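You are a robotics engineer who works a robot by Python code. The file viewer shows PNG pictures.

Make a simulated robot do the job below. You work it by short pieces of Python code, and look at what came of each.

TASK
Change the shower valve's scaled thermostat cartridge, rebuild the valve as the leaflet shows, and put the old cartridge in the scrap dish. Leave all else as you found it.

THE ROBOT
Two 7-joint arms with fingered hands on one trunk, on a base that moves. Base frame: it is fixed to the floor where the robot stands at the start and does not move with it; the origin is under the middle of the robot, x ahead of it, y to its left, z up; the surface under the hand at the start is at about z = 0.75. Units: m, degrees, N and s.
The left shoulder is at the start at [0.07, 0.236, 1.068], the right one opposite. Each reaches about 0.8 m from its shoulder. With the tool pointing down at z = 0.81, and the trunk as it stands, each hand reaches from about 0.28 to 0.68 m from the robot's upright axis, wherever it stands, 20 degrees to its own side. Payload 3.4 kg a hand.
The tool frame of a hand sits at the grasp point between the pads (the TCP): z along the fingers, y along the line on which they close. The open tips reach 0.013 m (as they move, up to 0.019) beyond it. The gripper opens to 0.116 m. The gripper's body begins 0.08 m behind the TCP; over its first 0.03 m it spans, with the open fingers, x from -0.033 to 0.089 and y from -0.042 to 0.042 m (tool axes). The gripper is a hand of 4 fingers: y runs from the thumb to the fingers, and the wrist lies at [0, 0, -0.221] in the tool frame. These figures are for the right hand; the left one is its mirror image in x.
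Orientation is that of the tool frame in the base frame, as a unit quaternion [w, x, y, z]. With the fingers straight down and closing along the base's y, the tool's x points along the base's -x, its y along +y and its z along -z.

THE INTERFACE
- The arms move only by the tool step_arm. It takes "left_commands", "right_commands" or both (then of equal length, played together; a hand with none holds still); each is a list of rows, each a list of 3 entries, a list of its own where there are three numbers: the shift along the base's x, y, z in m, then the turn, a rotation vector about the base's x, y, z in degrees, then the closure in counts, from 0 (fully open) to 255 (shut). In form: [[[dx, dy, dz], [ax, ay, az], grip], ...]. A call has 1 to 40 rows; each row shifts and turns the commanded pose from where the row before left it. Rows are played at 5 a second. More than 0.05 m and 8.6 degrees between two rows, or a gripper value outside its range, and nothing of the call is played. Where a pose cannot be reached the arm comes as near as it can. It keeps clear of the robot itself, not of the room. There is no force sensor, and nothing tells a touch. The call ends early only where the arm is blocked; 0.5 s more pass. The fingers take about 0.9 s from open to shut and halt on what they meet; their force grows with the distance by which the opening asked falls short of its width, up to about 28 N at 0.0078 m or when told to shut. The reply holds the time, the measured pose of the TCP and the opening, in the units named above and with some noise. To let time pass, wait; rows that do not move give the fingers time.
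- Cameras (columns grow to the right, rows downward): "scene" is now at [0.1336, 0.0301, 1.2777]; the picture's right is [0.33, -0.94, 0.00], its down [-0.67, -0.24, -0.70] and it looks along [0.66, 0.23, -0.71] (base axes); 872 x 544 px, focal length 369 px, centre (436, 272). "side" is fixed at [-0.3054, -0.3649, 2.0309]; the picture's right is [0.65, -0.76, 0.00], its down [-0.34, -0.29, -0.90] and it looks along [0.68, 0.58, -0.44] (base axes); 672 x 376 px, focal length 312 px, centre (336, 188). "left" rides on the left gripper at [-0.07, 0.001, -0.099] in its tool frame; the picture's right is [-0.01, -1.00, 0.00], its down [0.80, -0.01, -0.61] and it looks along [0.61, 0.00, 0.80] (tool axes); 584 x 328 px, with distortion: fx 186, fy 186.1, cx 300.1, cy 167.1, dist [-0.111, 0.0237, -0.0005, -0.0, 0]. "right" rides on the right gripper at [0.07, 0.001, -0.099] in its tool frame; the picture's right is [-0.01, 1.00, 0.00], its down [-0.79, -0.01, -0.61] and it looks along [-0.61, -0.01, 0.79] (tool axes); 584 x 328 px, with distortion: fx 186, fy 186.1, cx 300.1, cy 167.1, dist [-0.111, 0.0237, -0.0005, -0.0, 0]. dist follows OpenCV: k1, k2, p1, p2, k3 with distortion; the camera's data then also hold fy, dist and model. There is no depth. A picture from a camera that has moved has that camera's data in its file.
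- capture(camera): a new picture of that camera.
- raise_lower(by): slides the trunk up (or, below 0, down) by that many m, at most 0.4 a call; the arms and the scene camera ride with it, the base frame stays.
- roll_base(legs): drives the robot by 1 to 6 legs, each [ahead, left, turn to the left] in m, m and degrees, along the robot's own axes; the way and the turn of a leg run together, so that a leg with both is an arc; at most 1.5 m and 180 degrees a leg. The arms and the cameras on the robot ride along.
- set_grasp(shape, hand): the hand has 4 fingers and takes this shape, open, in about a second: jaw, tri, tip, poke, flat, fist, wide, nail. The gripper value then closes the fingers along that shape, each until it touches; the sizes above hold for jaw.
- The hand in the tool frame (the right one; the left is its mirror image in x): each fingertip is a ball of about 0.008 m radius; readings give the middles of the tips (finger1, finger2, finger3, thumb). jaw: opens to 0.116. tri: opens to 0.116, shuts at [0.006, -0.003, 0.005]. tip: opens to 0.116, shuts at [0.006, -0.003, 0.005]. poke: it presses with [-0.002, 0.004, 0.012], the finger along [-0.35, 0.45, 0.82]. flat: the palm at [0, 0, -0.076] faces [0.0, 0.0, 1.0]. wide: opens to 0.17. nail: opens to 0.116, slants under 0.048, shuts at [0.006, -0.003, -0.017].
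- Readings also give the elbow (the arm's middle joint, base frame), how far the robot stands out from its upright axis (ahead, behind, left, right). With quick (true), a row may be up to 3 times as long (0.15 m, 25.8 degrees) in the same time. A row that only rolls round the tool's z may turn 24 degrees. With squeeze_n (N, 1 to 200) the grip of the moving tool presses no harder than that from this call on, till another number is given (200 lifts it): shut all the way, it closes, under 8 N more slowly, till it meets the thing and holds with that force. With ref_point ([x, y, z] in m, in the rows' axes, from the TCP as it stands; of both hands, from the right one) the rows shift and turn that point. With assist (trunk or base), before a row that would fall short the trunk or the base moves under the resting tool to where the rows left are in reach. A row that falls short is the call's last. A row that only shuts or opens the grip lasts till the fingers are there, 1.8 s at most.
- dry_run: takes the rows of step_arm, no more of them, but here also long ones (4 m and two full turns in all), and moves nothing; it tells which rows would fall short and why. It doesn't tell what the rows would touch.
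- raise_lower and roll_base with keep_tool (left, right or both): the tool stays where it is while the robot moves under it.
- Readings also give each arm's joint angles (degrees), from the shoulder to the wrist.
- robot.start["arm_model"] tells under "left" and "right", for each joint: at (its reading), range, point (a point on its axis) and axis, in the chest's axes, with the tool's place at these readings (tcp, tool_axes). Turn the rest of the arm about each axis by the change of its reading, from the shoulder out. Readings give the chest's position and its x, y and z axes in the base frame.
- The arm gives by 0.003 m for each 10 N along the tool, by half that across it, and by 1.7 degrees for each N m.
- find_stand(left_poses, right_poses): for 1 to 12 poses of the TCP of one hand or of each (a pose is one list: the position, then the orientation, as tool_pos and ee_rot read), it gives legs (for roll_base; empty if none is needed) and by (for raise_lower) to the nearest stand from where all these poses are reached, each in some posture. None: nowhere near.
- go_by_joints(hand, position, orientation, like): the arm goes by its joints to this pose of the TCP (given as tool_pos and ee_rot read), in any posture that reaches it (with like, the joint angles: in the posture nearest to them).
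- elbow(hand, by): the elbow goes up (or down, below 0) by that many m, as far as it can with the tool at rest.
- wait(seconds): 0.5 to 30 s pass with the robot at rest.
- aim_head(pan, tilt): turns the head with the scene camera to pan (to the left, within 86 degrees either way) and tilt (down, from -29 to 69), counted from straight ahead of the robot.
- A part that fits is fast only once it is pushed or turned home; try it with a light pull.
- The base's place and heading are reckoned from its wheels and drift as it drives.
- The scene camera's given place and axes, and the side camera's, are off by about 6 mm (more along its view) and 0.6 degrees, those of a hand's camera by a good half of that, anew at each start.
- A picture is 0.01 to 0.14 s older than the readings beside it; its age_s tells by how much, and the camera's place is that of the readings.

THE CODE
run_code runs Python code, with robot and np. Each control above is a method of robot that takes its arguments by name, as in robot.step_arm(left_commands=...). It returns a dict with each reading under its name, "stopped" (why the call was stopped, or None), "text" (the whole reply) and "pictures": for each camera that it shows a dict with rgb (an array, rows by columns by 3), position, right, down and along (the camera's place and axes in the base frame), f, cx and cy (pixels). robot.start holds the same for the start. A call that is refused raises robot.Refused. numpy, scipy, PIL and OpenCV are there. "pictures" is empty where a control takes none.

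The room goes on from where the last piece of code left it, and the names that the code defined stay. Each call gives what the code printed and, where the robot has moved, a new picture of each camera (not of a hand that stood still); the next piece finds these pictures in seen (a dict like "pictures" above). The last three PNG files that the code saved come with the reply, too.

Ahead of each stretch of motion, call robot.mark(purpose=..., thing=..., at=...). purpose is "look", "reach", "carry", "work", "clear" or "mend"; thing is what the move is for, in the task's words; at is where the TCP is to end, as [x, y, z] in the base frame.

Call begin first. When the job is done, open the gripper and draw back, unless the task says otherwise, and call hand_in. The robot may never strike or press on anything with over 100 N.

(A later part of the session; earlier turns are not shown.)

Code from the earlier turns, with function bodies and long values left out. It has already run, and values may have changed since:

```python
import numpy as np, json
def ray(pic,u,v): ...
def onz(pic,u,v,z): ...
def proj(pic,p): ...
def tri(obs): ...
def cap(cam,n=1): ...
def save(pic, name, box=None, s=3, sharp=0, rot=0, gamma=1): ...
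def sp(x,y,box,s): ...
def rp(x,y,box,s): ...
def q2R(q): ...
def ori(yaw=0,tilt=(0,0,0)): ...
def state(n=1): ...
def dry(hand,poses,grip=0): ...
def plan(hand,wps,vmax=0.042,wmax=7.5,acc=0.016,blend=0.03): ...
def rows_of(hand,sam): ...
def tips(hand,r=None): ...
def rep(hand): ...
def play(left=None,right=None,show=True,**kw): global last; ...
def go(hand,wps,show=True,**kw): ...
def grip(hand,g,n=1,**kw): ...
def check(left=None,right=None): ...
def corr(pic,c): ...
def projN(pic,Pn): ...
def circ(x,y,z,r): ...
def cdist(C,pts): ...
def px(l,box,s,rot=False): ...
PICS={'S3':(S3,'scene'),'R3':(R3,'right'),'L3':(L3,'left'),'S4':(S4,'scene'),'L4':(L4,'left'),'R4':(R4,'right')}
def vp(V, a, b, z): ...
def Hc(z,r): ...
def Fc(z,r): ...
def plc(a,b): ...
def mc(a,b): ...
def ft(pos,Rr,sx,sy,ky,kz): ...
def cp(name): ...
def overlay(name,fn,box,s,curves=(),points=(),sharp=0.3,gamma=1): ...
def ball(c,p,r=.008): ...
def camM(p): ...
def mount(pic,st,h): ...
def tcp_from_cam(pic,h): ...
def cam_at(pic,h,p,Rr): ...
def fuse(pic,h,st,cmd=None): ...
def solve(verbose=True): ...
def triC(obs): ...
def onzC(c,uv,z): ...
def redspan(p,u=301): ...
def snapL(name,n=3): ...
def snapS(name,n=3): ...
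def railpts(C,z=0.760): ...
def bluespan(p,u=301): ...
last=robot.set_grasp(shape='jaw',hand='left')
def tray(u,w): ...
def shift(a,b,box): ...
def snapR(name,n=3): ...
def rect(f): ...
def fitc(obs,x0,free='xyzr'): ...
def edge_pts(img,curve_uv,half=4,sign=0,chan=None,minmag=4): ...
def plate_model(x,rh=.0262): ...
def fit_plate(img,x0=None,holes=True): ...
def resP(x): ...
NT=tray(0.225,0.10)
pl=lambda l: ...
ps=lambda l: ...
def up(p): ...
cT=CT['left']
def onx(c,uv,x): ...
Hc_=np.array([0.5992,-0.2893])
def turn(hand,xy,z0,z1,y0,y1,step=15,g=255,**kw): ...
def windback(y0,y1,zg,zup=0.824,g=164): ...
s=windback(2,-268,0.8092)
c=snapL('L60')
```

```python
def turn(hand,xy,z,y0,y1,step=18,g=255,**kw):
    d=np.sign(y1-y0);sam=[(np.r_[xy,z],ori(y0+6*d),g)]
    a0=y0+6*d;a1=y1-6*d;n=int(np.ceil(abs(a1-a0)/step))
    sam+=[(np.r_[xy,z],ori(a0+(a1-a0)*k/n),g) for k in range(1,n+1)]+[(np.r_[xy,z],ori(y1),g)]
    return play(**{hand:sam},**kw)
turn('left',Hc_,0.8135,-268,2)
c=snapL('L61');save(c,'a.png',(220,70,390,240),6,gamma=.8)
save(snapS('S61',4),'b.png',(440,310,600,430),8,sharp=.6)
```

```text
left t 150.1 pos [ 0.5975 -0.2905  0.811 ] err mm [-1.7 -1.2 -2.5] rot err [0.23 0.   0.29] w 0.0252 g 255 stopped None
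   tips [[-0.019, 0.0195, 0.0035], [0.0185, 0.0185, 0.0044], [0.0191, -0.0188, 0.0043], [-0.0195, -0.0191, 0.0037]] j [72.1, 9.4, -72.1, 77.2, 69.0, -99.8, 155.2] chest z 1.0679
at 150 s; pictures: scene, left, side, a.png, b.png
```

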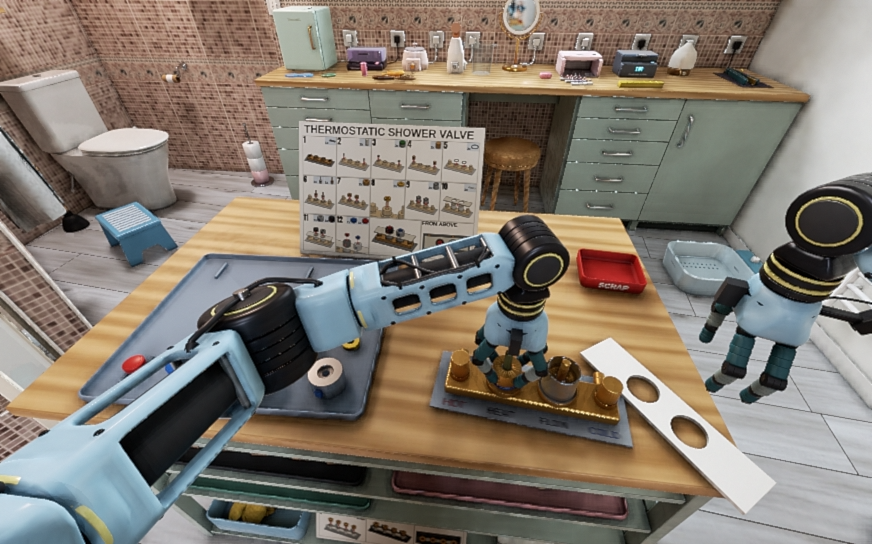

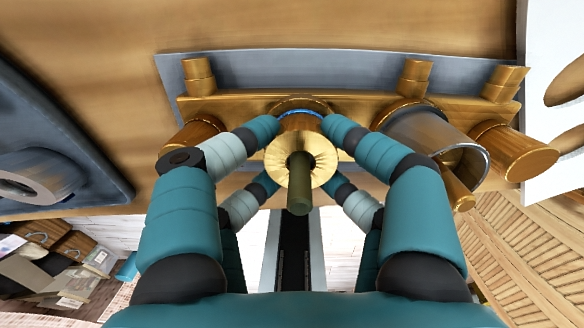

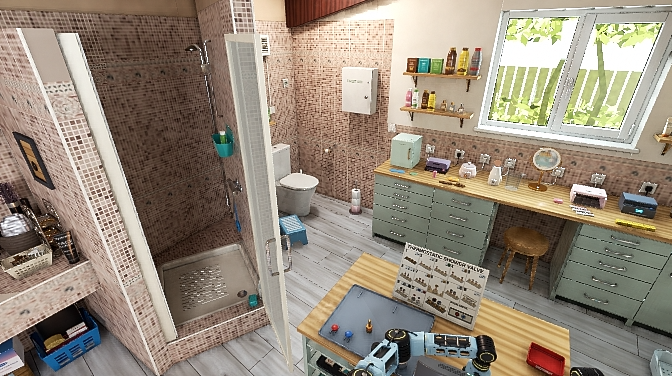

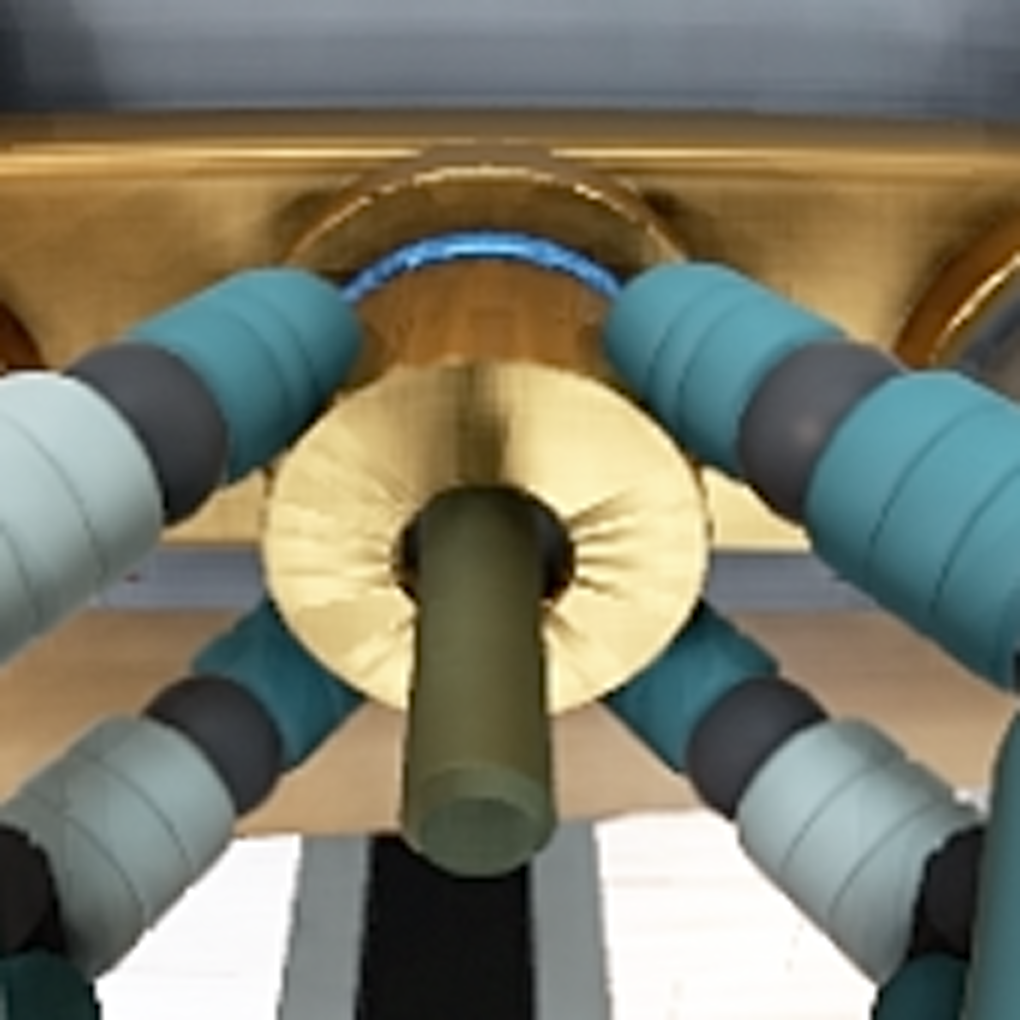

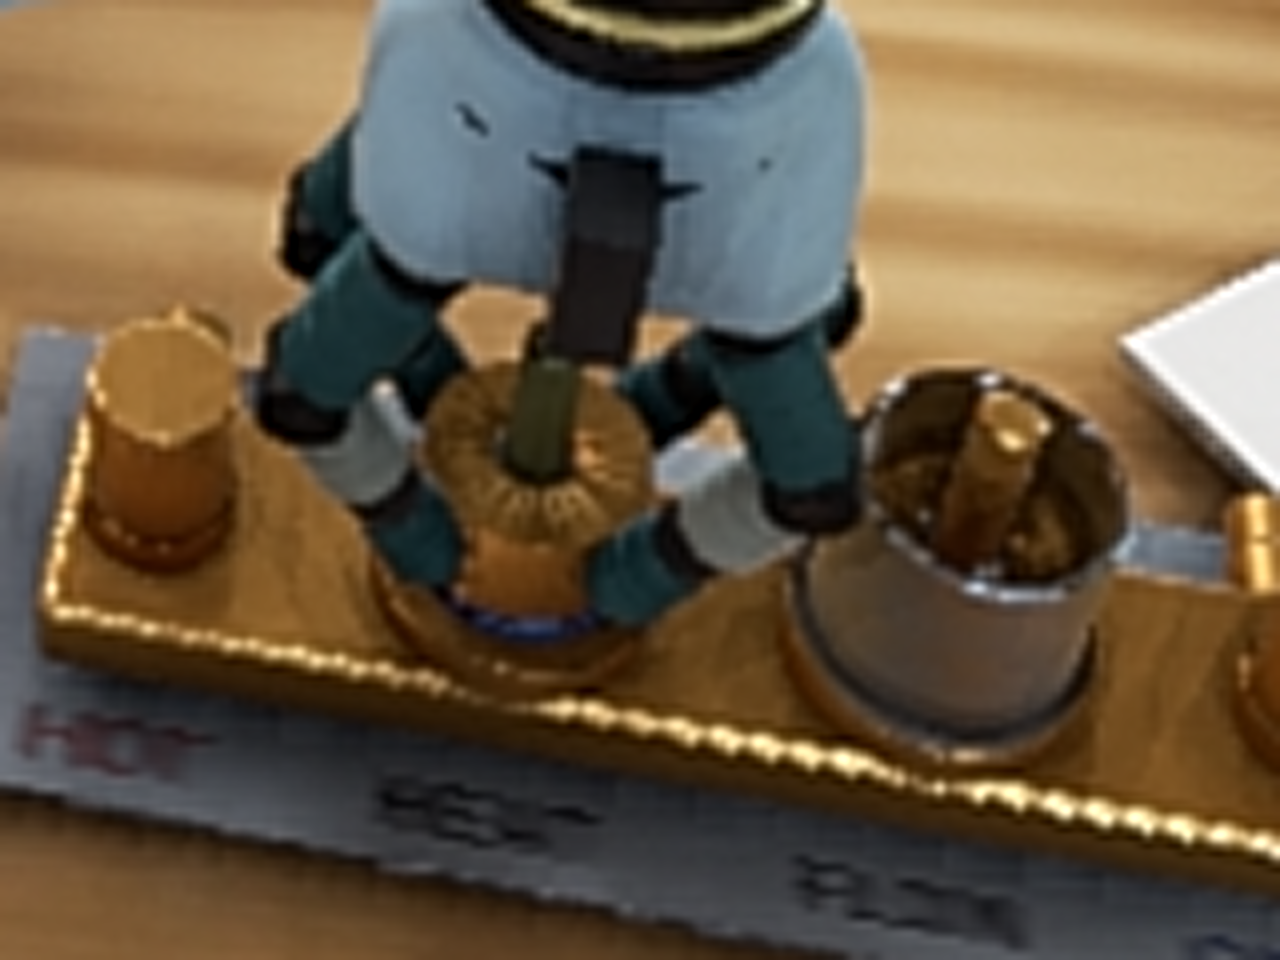

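```python
go('left',[dict(p=(*Hc_,0.816),v=0.002)])
c2=snapL('L62');print(shift(c,c2,(150,45,450,95)),shift(c,c2,(280,190,325,225)))
```

```text
left t 150.7 pos [ 0.5975 -0.2905  0.8112] err mm [-1.7 -1.2 -4.8] rot err [0.23 0.23 0.29] w 0.0251 g 255 stopped None
   tips [[-0.019, 0.0195, 0.0035], [0.0185, 0.0185, 0.0044], [0.0191, -0.0188, 0.0043], [-0.0195, -0.0191, 0.0037]] j [72.1, 9.3, -72.0, 77.0, 69.1, -100.0, 155.2] chest z 1.0678
(array([-0.0278, -0.2583], dtype=float32), 0.983) (array([-0.2201, -0.3164], dtype=float32), 0.993)
at 151 s; pictures: scene, side
```

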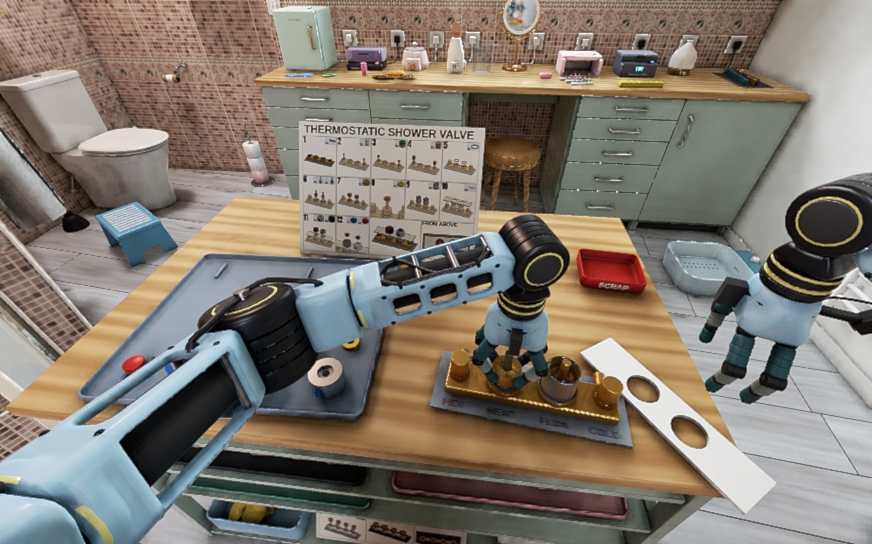

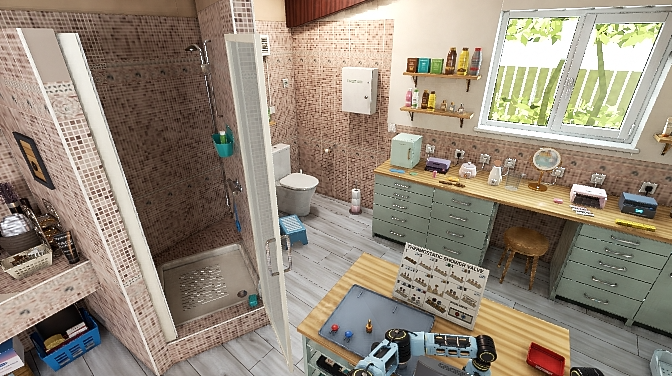

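```python
Hc_=np.array([0.5994,-0.2891])
s=[(np.r_[Hc_,0.8115],ori(2),255)]+windback(2,-268,0.8105);play(left=s,show=False)
grip('left',255)
c0=snapL('L63');save(c0,'b.png',(220,70,390,240),5,gamma=.8)
turn('left',Hc_,0.8165,-268,2)
c=snapL('L64');save(c,'a.png',(220,70,390,240),6,gamma=.8)
```

```text
left t 157.0 pos [ 0.5986 -0.2903  0.8101] err mm [-0.8 -1.2 -0.4] rot err [0.08 0.24 0.11] w 0.0272 g 255 stopped None
   tips [[-0.0193, 0.0204, 0.0044], [0.0186, 0.0188, 0.0036], [0.019, -0.0191, 0.0045], [-0.0194, -0.0202, 0.004]] j [81.9, 11.2, -85.4, 76.6, 81.7, -91.1, -112.9] chest z 1.0676
left t 161.1 pos [ 0.5984 -0.2908  0.8129] err mm [-1.  -1.7 -3.6] rot err [0.23 0.12 0.29] w 0.0254 g 255 stopped None
   tips [[-0.0185, 0.0192, 0.0039], [0.0186, 0.0188, 0.0036], [0.019, -0.0191, 0.0045], [-0.0189, -0.0192, 0.0047]] j [71.0, 8.9, -70.4, 77.3, 67.5, -101.2, 155.0] chest z 1.069
at 161 s; pictures: scene, side, b.png, a.png
```

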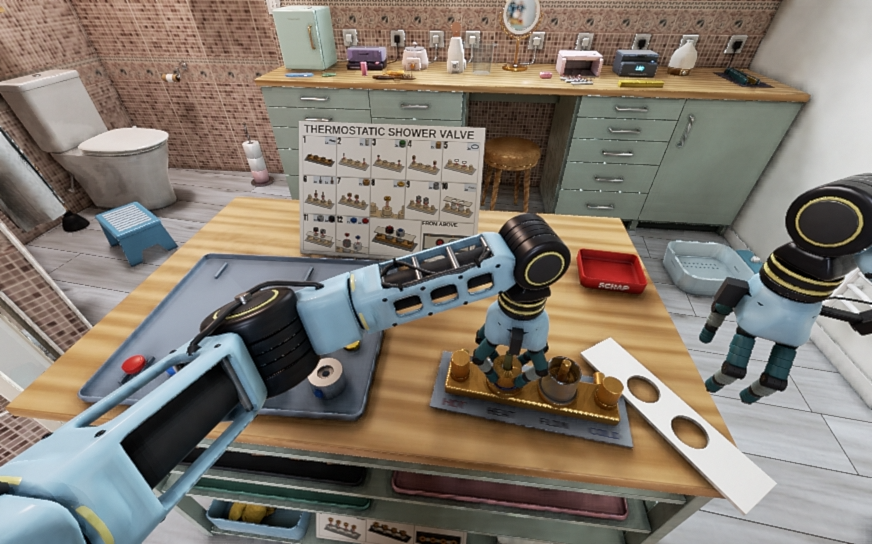

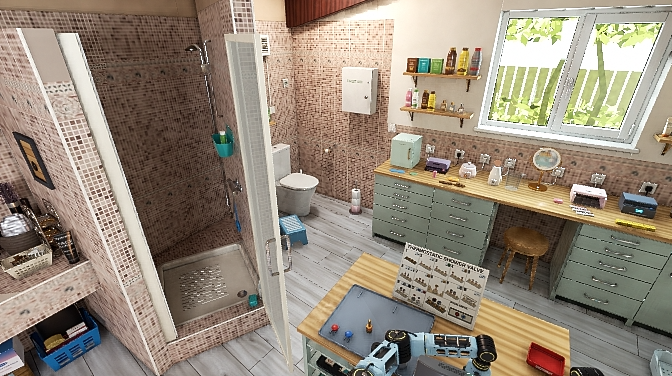

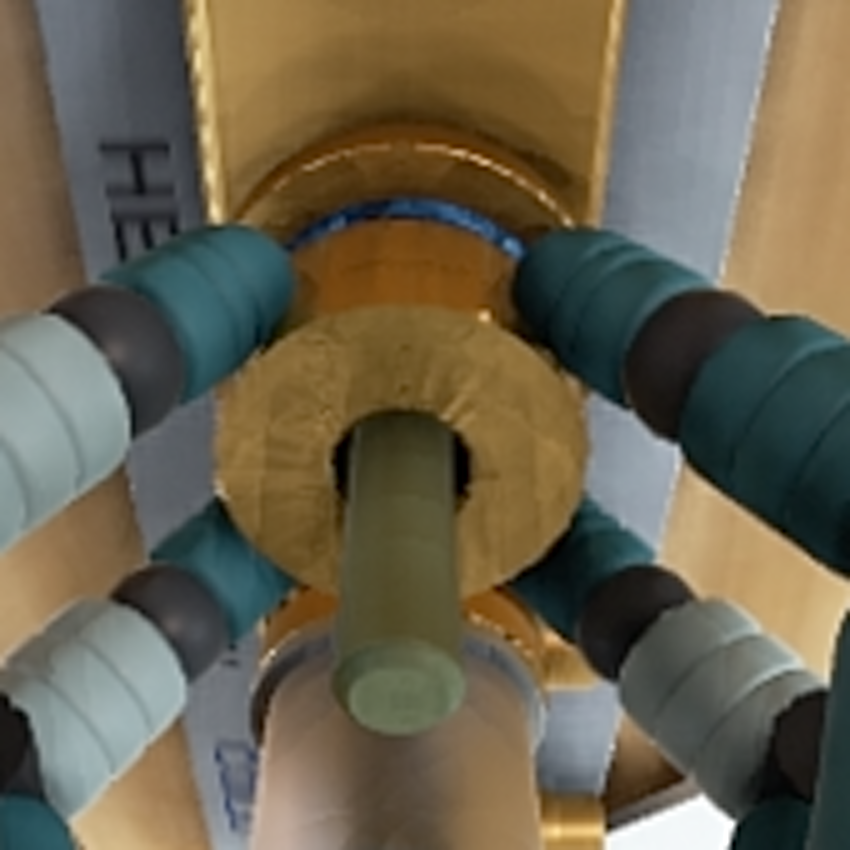

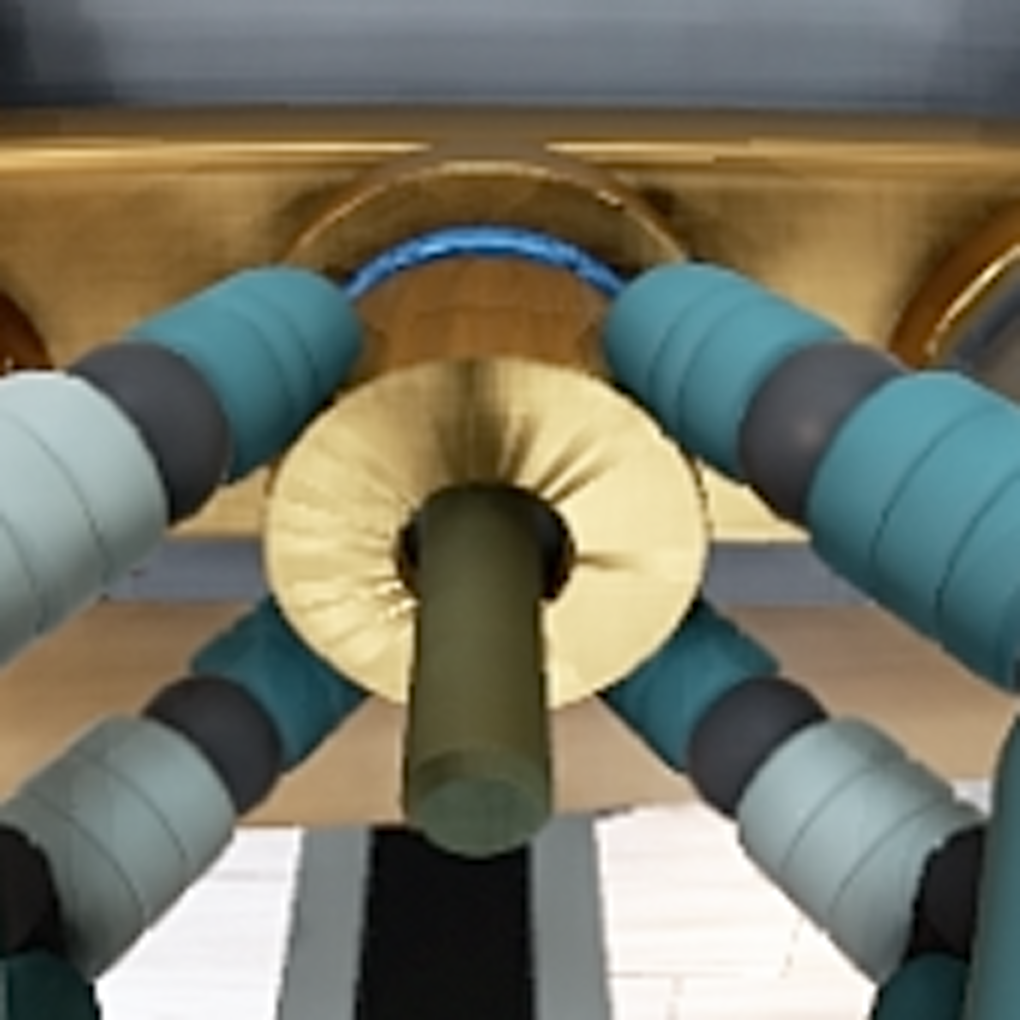

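```python
play(left=[(np.r_[Hc_,0.817],ori(8),255),(np.r_[Hc_,0.8175],ori(14),255)])
c2=snapL('L65');save(c2,'a.png',(220,70,390,240),5,gamma=.8)
```

```text
left t 162.3 pos [ 0.5984 -0.2908  0.8132] err mm [-1.  -1.7 -4.3] rot err [0.21 0.14 0.02] w 0.0248 g 255 stopped None
   tips [[-0.0185, 0.0192, 0.0039], [0.0186, 0.0188, 0.0036], [0.019, -0.0191, 0.0045], [-0.0189, -0.0192, 0.0047]] j [71.1, 9.0, -70.3, 77.4, 67.6, -101.4, 166.9] chest z 1.0688
at 162 s; pictures: scene, left, side, a.png
```

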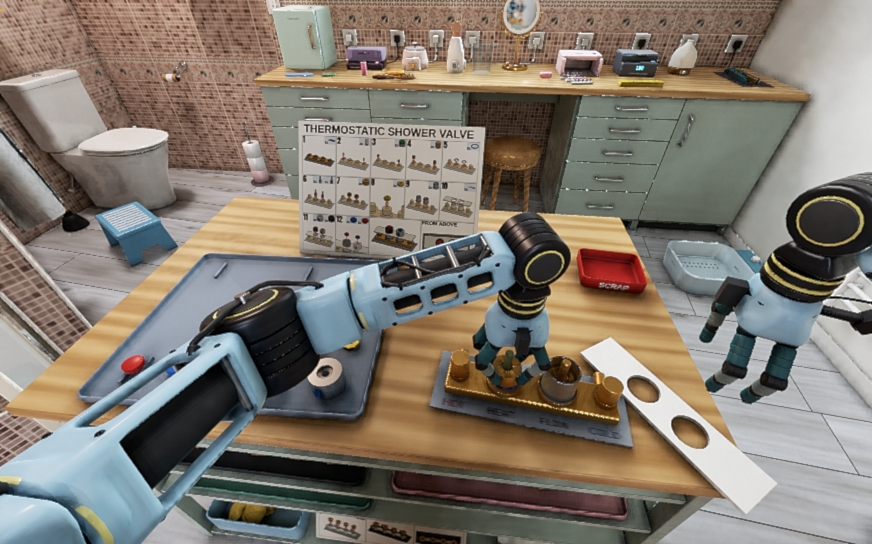

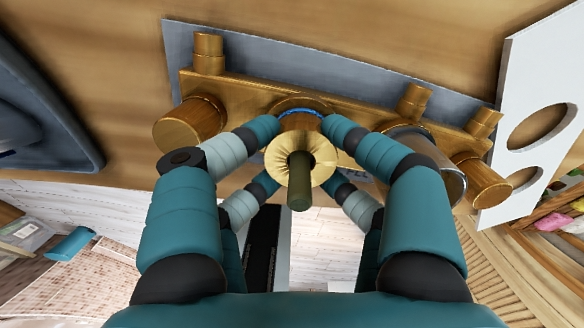

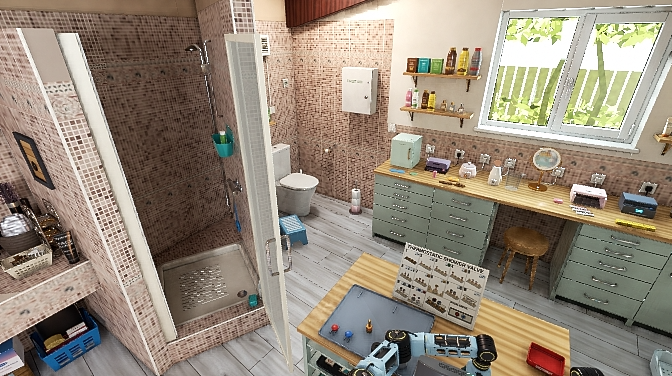

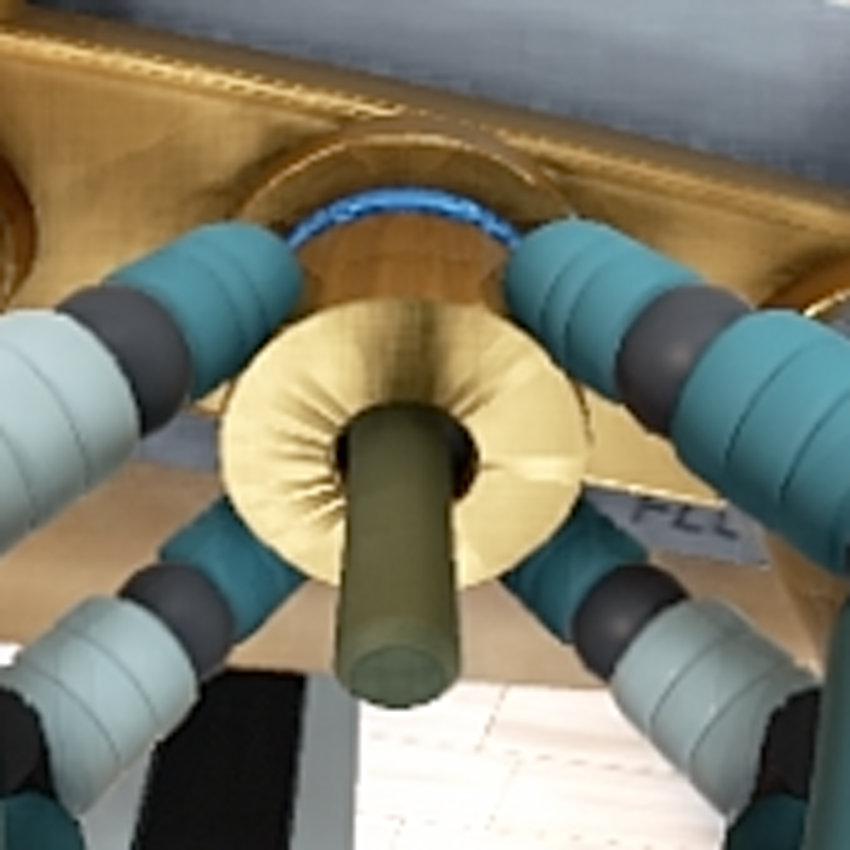

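```python
s=[(np.r_[Hc_,0.8135],ori(14),255)]+windback(14,-268,0.812,zup=0.826);play(left=s,show=False)
grip('left',255)
c0=snapL('L66')
turn('left',Hc_,0.818,-268,2)
c=snapL('L67');save(c,'a.png',(220,70,390,240),6,gamma=.8)
```

```text
left t 168.8 pos [ 0.5987 -0.2913  0.8108] err mm [-0.7 -2.2 -1.2] rot err [-0.09  0.24 -0.06] w 0.0269 g 255 stopped None
   tips [[-0.019, 0.0194, 0.0045], [0.0194, 0.0188, 0.0031], [0.0188, -0.0203, 0.0036], [-0.0195, -0.02, 0.004]] j [82.3, 11.3, -85.1, 77.1, 82.0, -91.6, -112.7] chest z 1.0652
left t 172.8 pos [ 0.5987 -0.2897  0.8152] err mm [-0.7 -0.6 -2.8] rot err [0.23 0.   0.29] w 0.0258 g 255 stopped None
   tips [[-0.019, 0.0194, 0.0045], [0.0194, 0.0188, 0.0031], [0.0193, -0.0197, 0.0044], [-0.0185, -0.02, 0.004]] j [71.8, 9.2, -70.9, 77.4, 68.4, -101.1, 155.2] chest z 1.066
at 173 s; pictures: scene, left, side, a.png
```

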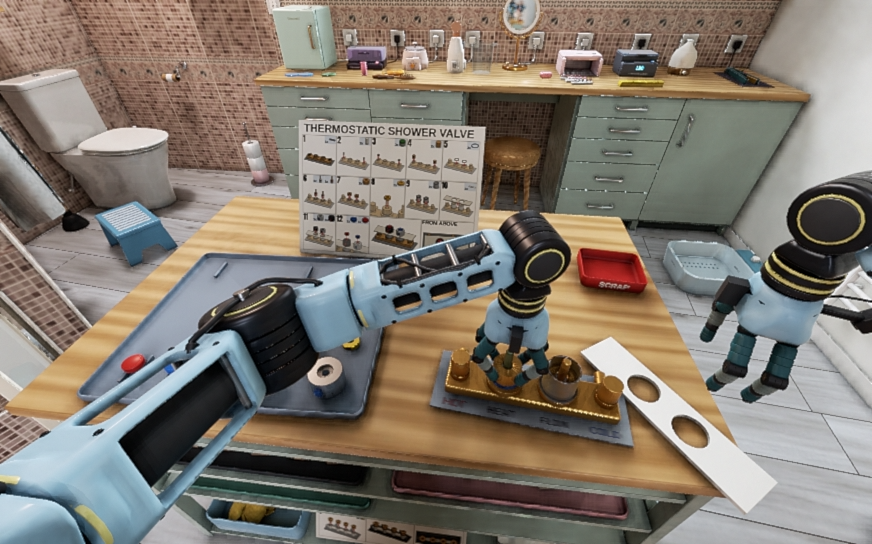

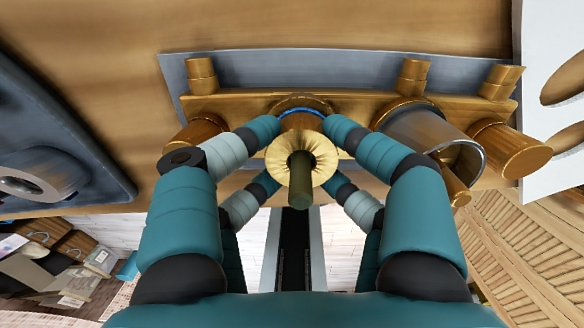

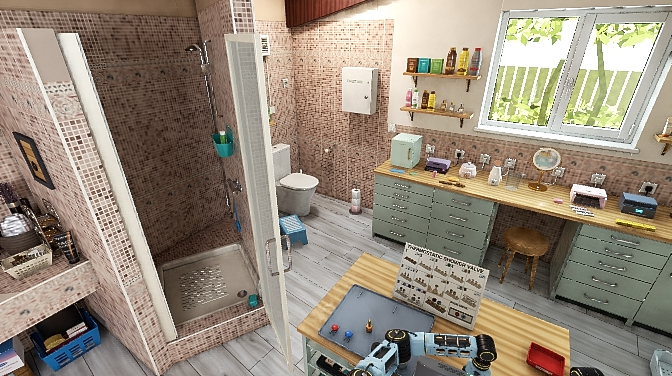

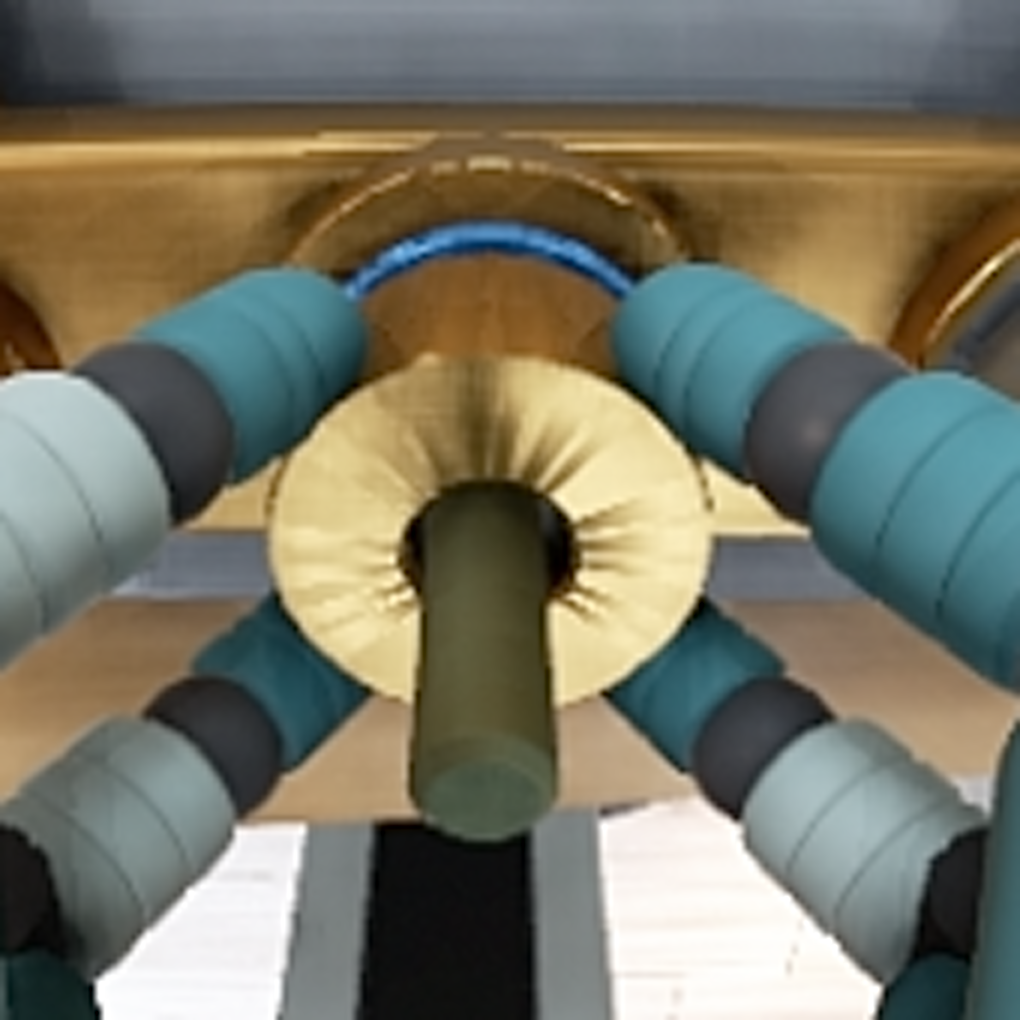

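```python
go('left',[dict(p=(*Hc_,0.8205),v=0.002)])
held=last['left_tool_pos'][2]<0.8175
print('held',held)
if held:
    s=[(np.r_[Hc_,0.8155],ori(2),255)]+windback(2,-268,0.8135,zup=0.827);play(left=s,show=False)
    grip('left',255)
    c0=snapL('L68')
    turn('left',Hc_,0.821,-268,-133)
    c=snapL('L69');save(c,'a.png',(220,70,390,240),6,gamma=.8)
```

```text
left t 173.2 pos [ 0.5987 -0.2897  0.8154] err mm [-0.7 -0.6 -5.1] rot err [0.23 0.12 0.29] w 0.0258 g 255 stopped None
   tips [[-0.019, 0.0194, 0.0045], [0.0194, 0.0188, 0.0031], [0.0193, -0.0197, 0.0044], [-0.0185, -0.02, 0.004]] j [71.9, 9.2, -70.8, 77.5, 68.4, -101.2, 155.3] chest z 1.0659
held True
left t 179.5 pos [ 0.5973 -0.2897  0.8155] err mm [-2.1 -0.6  2. ] rot err [0.08 0.24 0.11] w 0.0274 g 255 stopped None
   tips [[-0.0193, 0.0187, 0.0039], [0.0185, 0.0189, 0.0036], [0.0188, -0.0214, 0.0049], [-0.0191, -0.021, 0.0043]] j [82.3, 11.4, -85.2, 77.2, 82.0, -91.5, -112.7] chest z 1.0681
left t 181.9 pos [ 0.5991 -0.2883  0.8205] err mm [-0.3  0.8 -0.5] rot err [ 0.32  0.14 -0.08] w 0.0263 g 255 stopped None
   tips [[-0.0181, 0.0177, 0.004], [0.0185, 0.0189, 0.0036], [0.0189, -0.0201, 0.0037], [-0.0184, -0.0199, 0.0042]] j [78.0, 10.8, -78.5, 77.4, 76.3, -96.4, 21.5] chest z 1.0692
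at 182 s; pictures: scene, left, side, a.png
```

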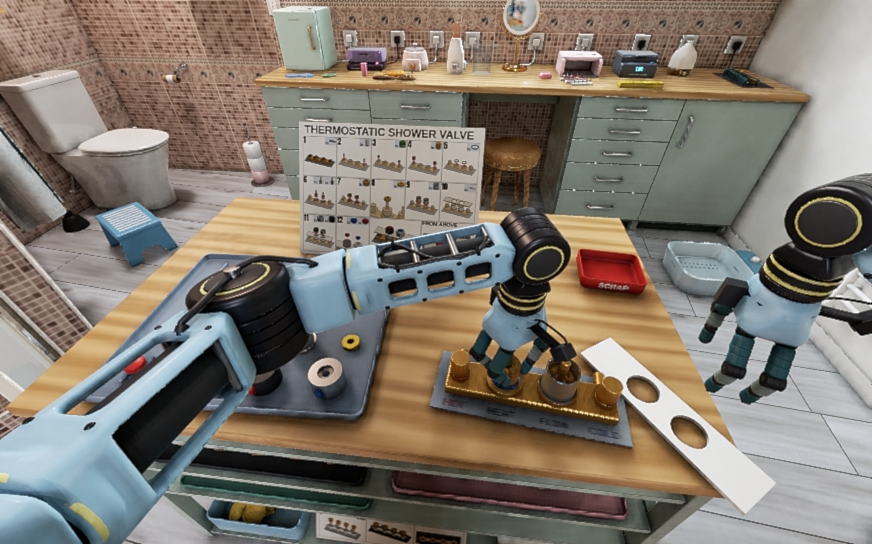

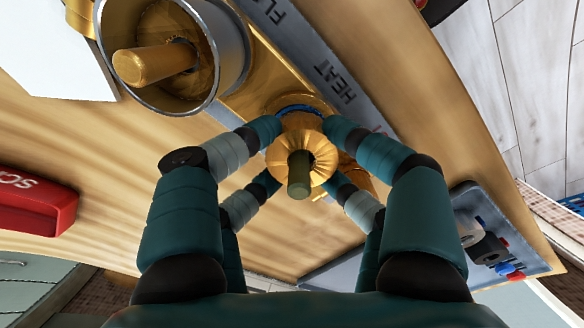

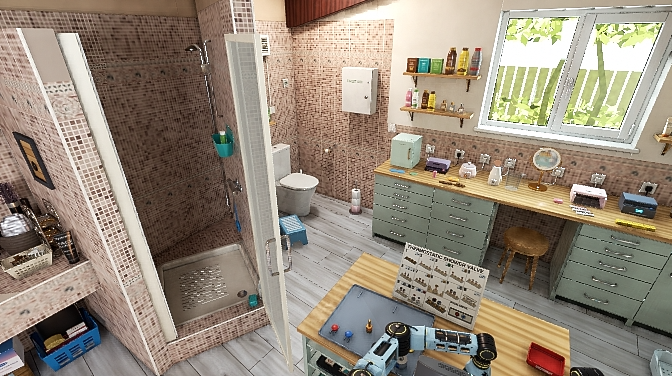

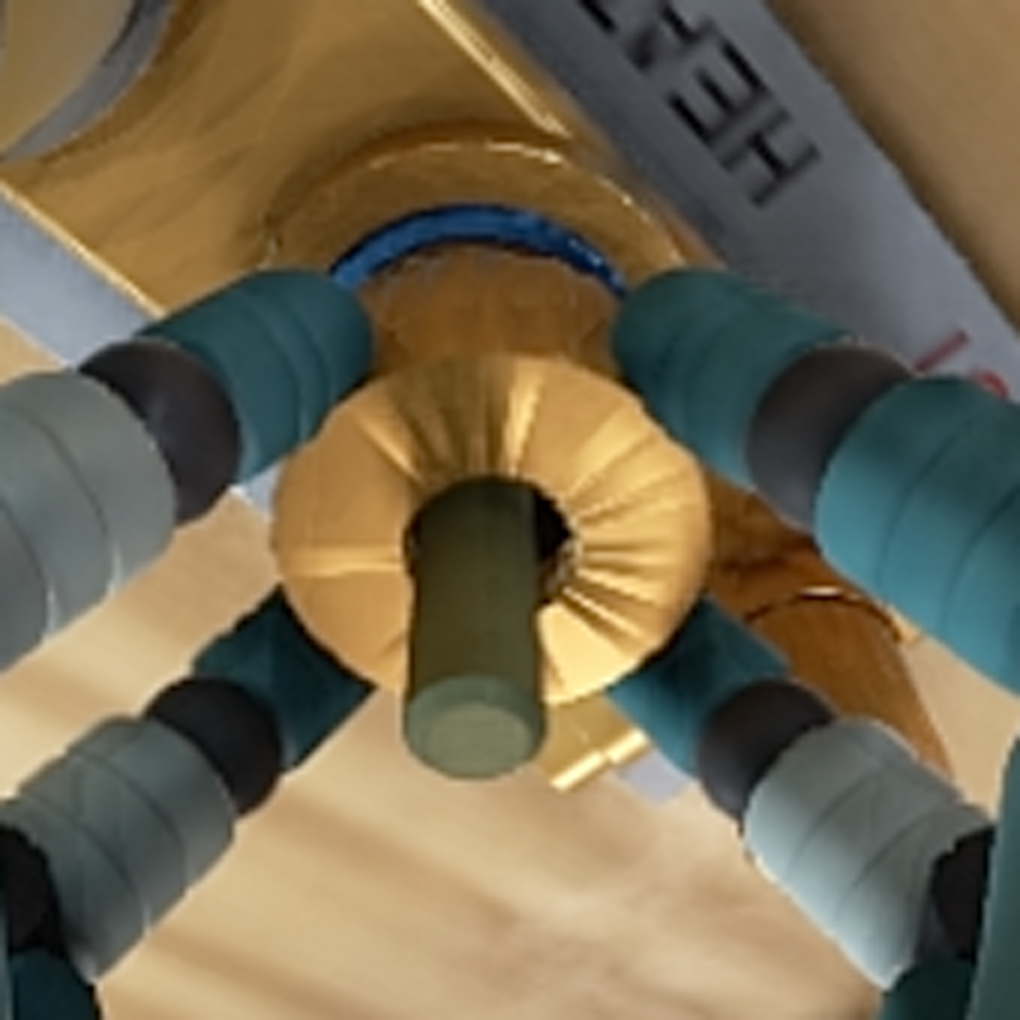

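```python
c=snapL('n_free',3); save(c,'a.png',None,2,sharp=0.3)
s=snapS('s_free',3); save(s,'b.png',None,2,sharp=0.3)
print(list(PICS))
```

```text
['S3', 'R3', 'L3', 'S4', 'L4', 'R4', 'S5', 'L5', 'LT', 'RT', 'L7', 'S7', 'L8', 'L9', 'L10', 'S10', 'L11', 'L12', 'L13', 'L14', 'L15', 'L16', 'S16', 'L17', 'L18', 'S18', 'L19', 'S19', 'L20', 'L21', 'L22', 'L23', 'L24', 'L25', 'R26', 'S26', 'L27', 'R27', 'S27', 'R28', 'S28', 'L29', 'S29', 'R29', 'L30', 'L31', 'L32', 'R32', 'S32', 'R33', 'S33', 'L33', 'S34', 'R34', 'L34', 'L35', 'S35', 'L36', 'L37', 'S37', 'L38', 'L39', 'L40', 'S40', 'L41', 'L42', 'L43', 'L44', 'S44', 'L45', 'S45', 'L46', 'L47', 'S47', 'L48', 'S48', 'L49', 'S49', 'R49', 'L50', 'S50', 'R50', 'L51', 'S51', 'L52', 'L53', 'L54', 'L55', 'L56', 'S56', 'L57', 'L58', 'S58', 'L59', 'L60', 'L61', 'S61', 'L62', 'L63', 'L64', 'L65', 'L66', 'L67', 'L68', 'L69', 'n_free', 's_free']
at 182 s; pictures: a.png, b.png
```

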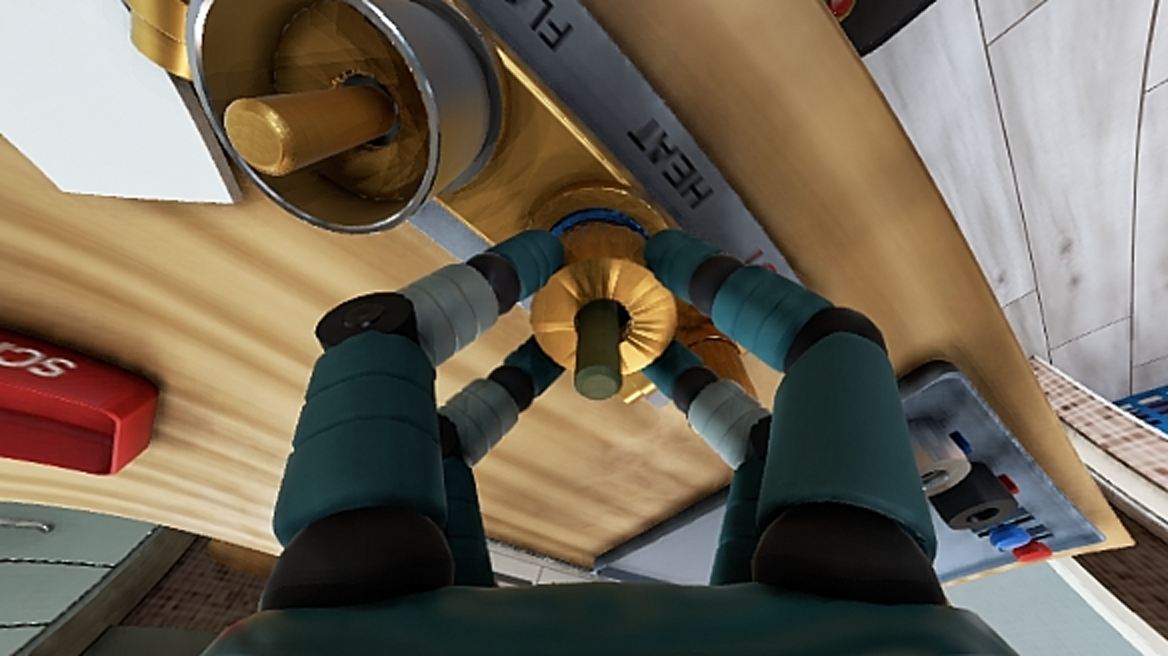

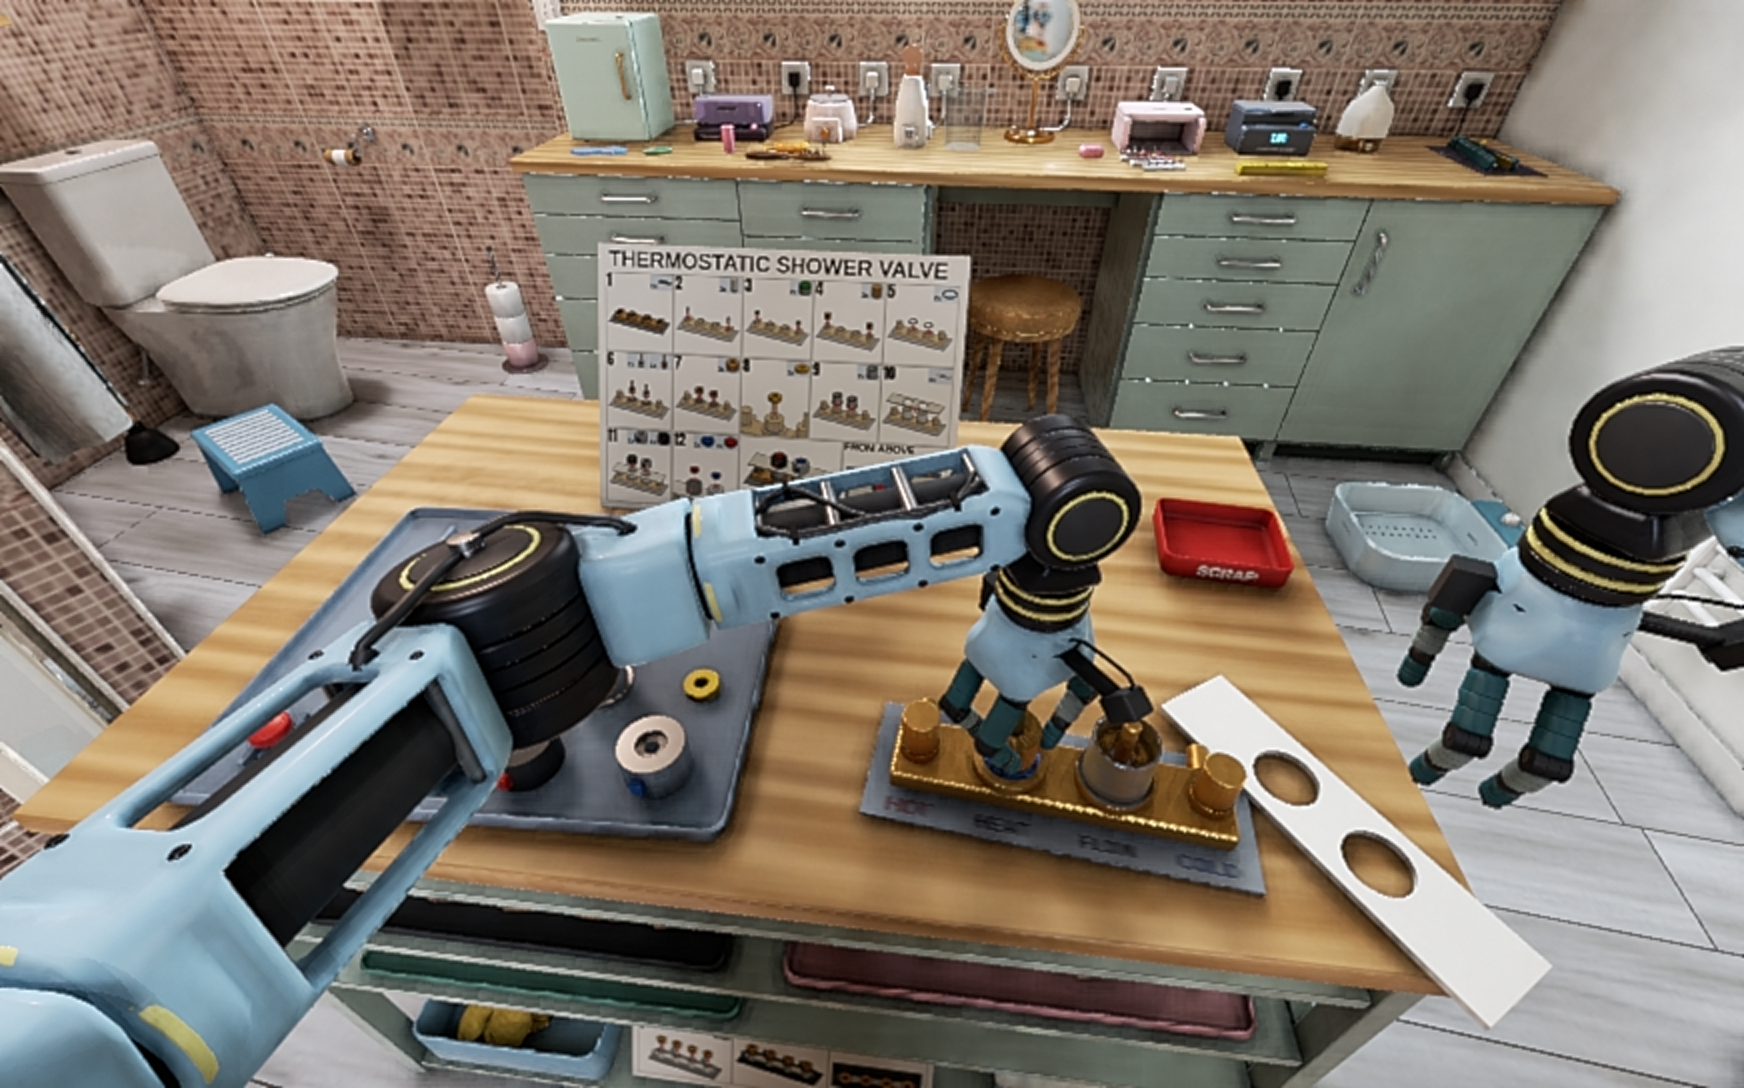

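```python
print(NT,Hc_)
robot.mark(purpose='carry',thing='cartridge nut',at=[0.693,0.046,0.777])
wps=[dict(p=[0.5994,-0.2891,0.835],v=0.006,b=0.002),dict(p=[0.5994,-0.2891,0.880],v=0.014,b=0.003),dict(p=[0.5994,-0.2891,0.905],b=0.012),dict(p=[0.693,0.046,0.885],R=ori(-20),b=0.04),dict(p=[0.693,0.046,0.800],R=ori(2))]
sam=plan('left',wps);print(len(sam));print(check(left=sam))
```

```text
[0.693  0.0457] [ 0.5994 -0.2891]
27
every row is in reach
left fingertips at the last pose, as now bent (base frame): [[0.711, 0.063, 0.796], [0.673, 0.063, 0.796], [0.674, 0.024, 0.796], [0.712, 0.025, 0.796]]
None
at 182 s; pictures: scene, side
```

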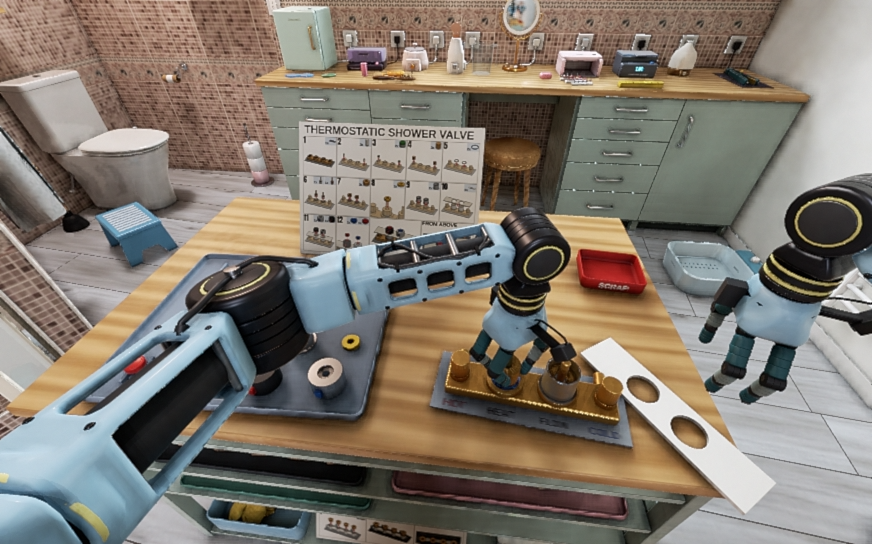

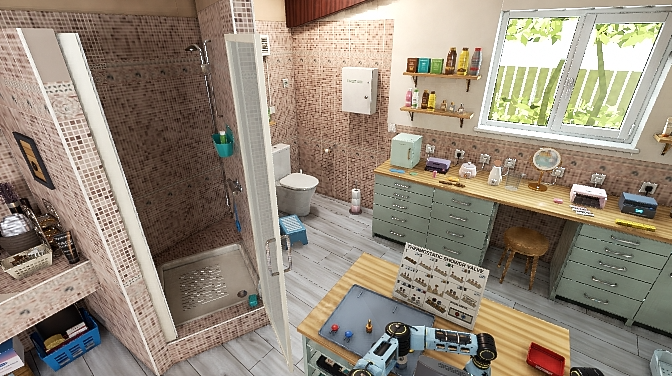

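```python
go('left',[dict(p=[0.5994,-0.2891,0.835],v=0.006,b=0.002),dict(p=[0.5994,-0.2891,0.890],v=0.014)])
c=snapL('L70',3); save(c,'a.png',(200,60,400,260),5,sharp=0.3)
s=snapS('S70',3); save(s,'b.png',(440,290,620,430),6,sharp=0.3)
```

```text
left t 183.9 pos [ 0.5997 -0.2899  0.89  ] err mm [ 0.3 -0.8  0. ] rot err [ 0.27  0.24 -0.23] w 0.0263 g 255 stopped None
   tips [[-0.0181, 0.0177, 0.004], [0.0188, 0.0187, 0.0036], [0.0189, -0.0201, 0.0037], [-0.0184, -0.0199, 0.0042]] j [83.8, 9.7, -73.6, 76.5, 80.2, -103.5, 21.5] chest z 1.0692
at 184 s; pictures: scene, left, side, a.png, b.png
```

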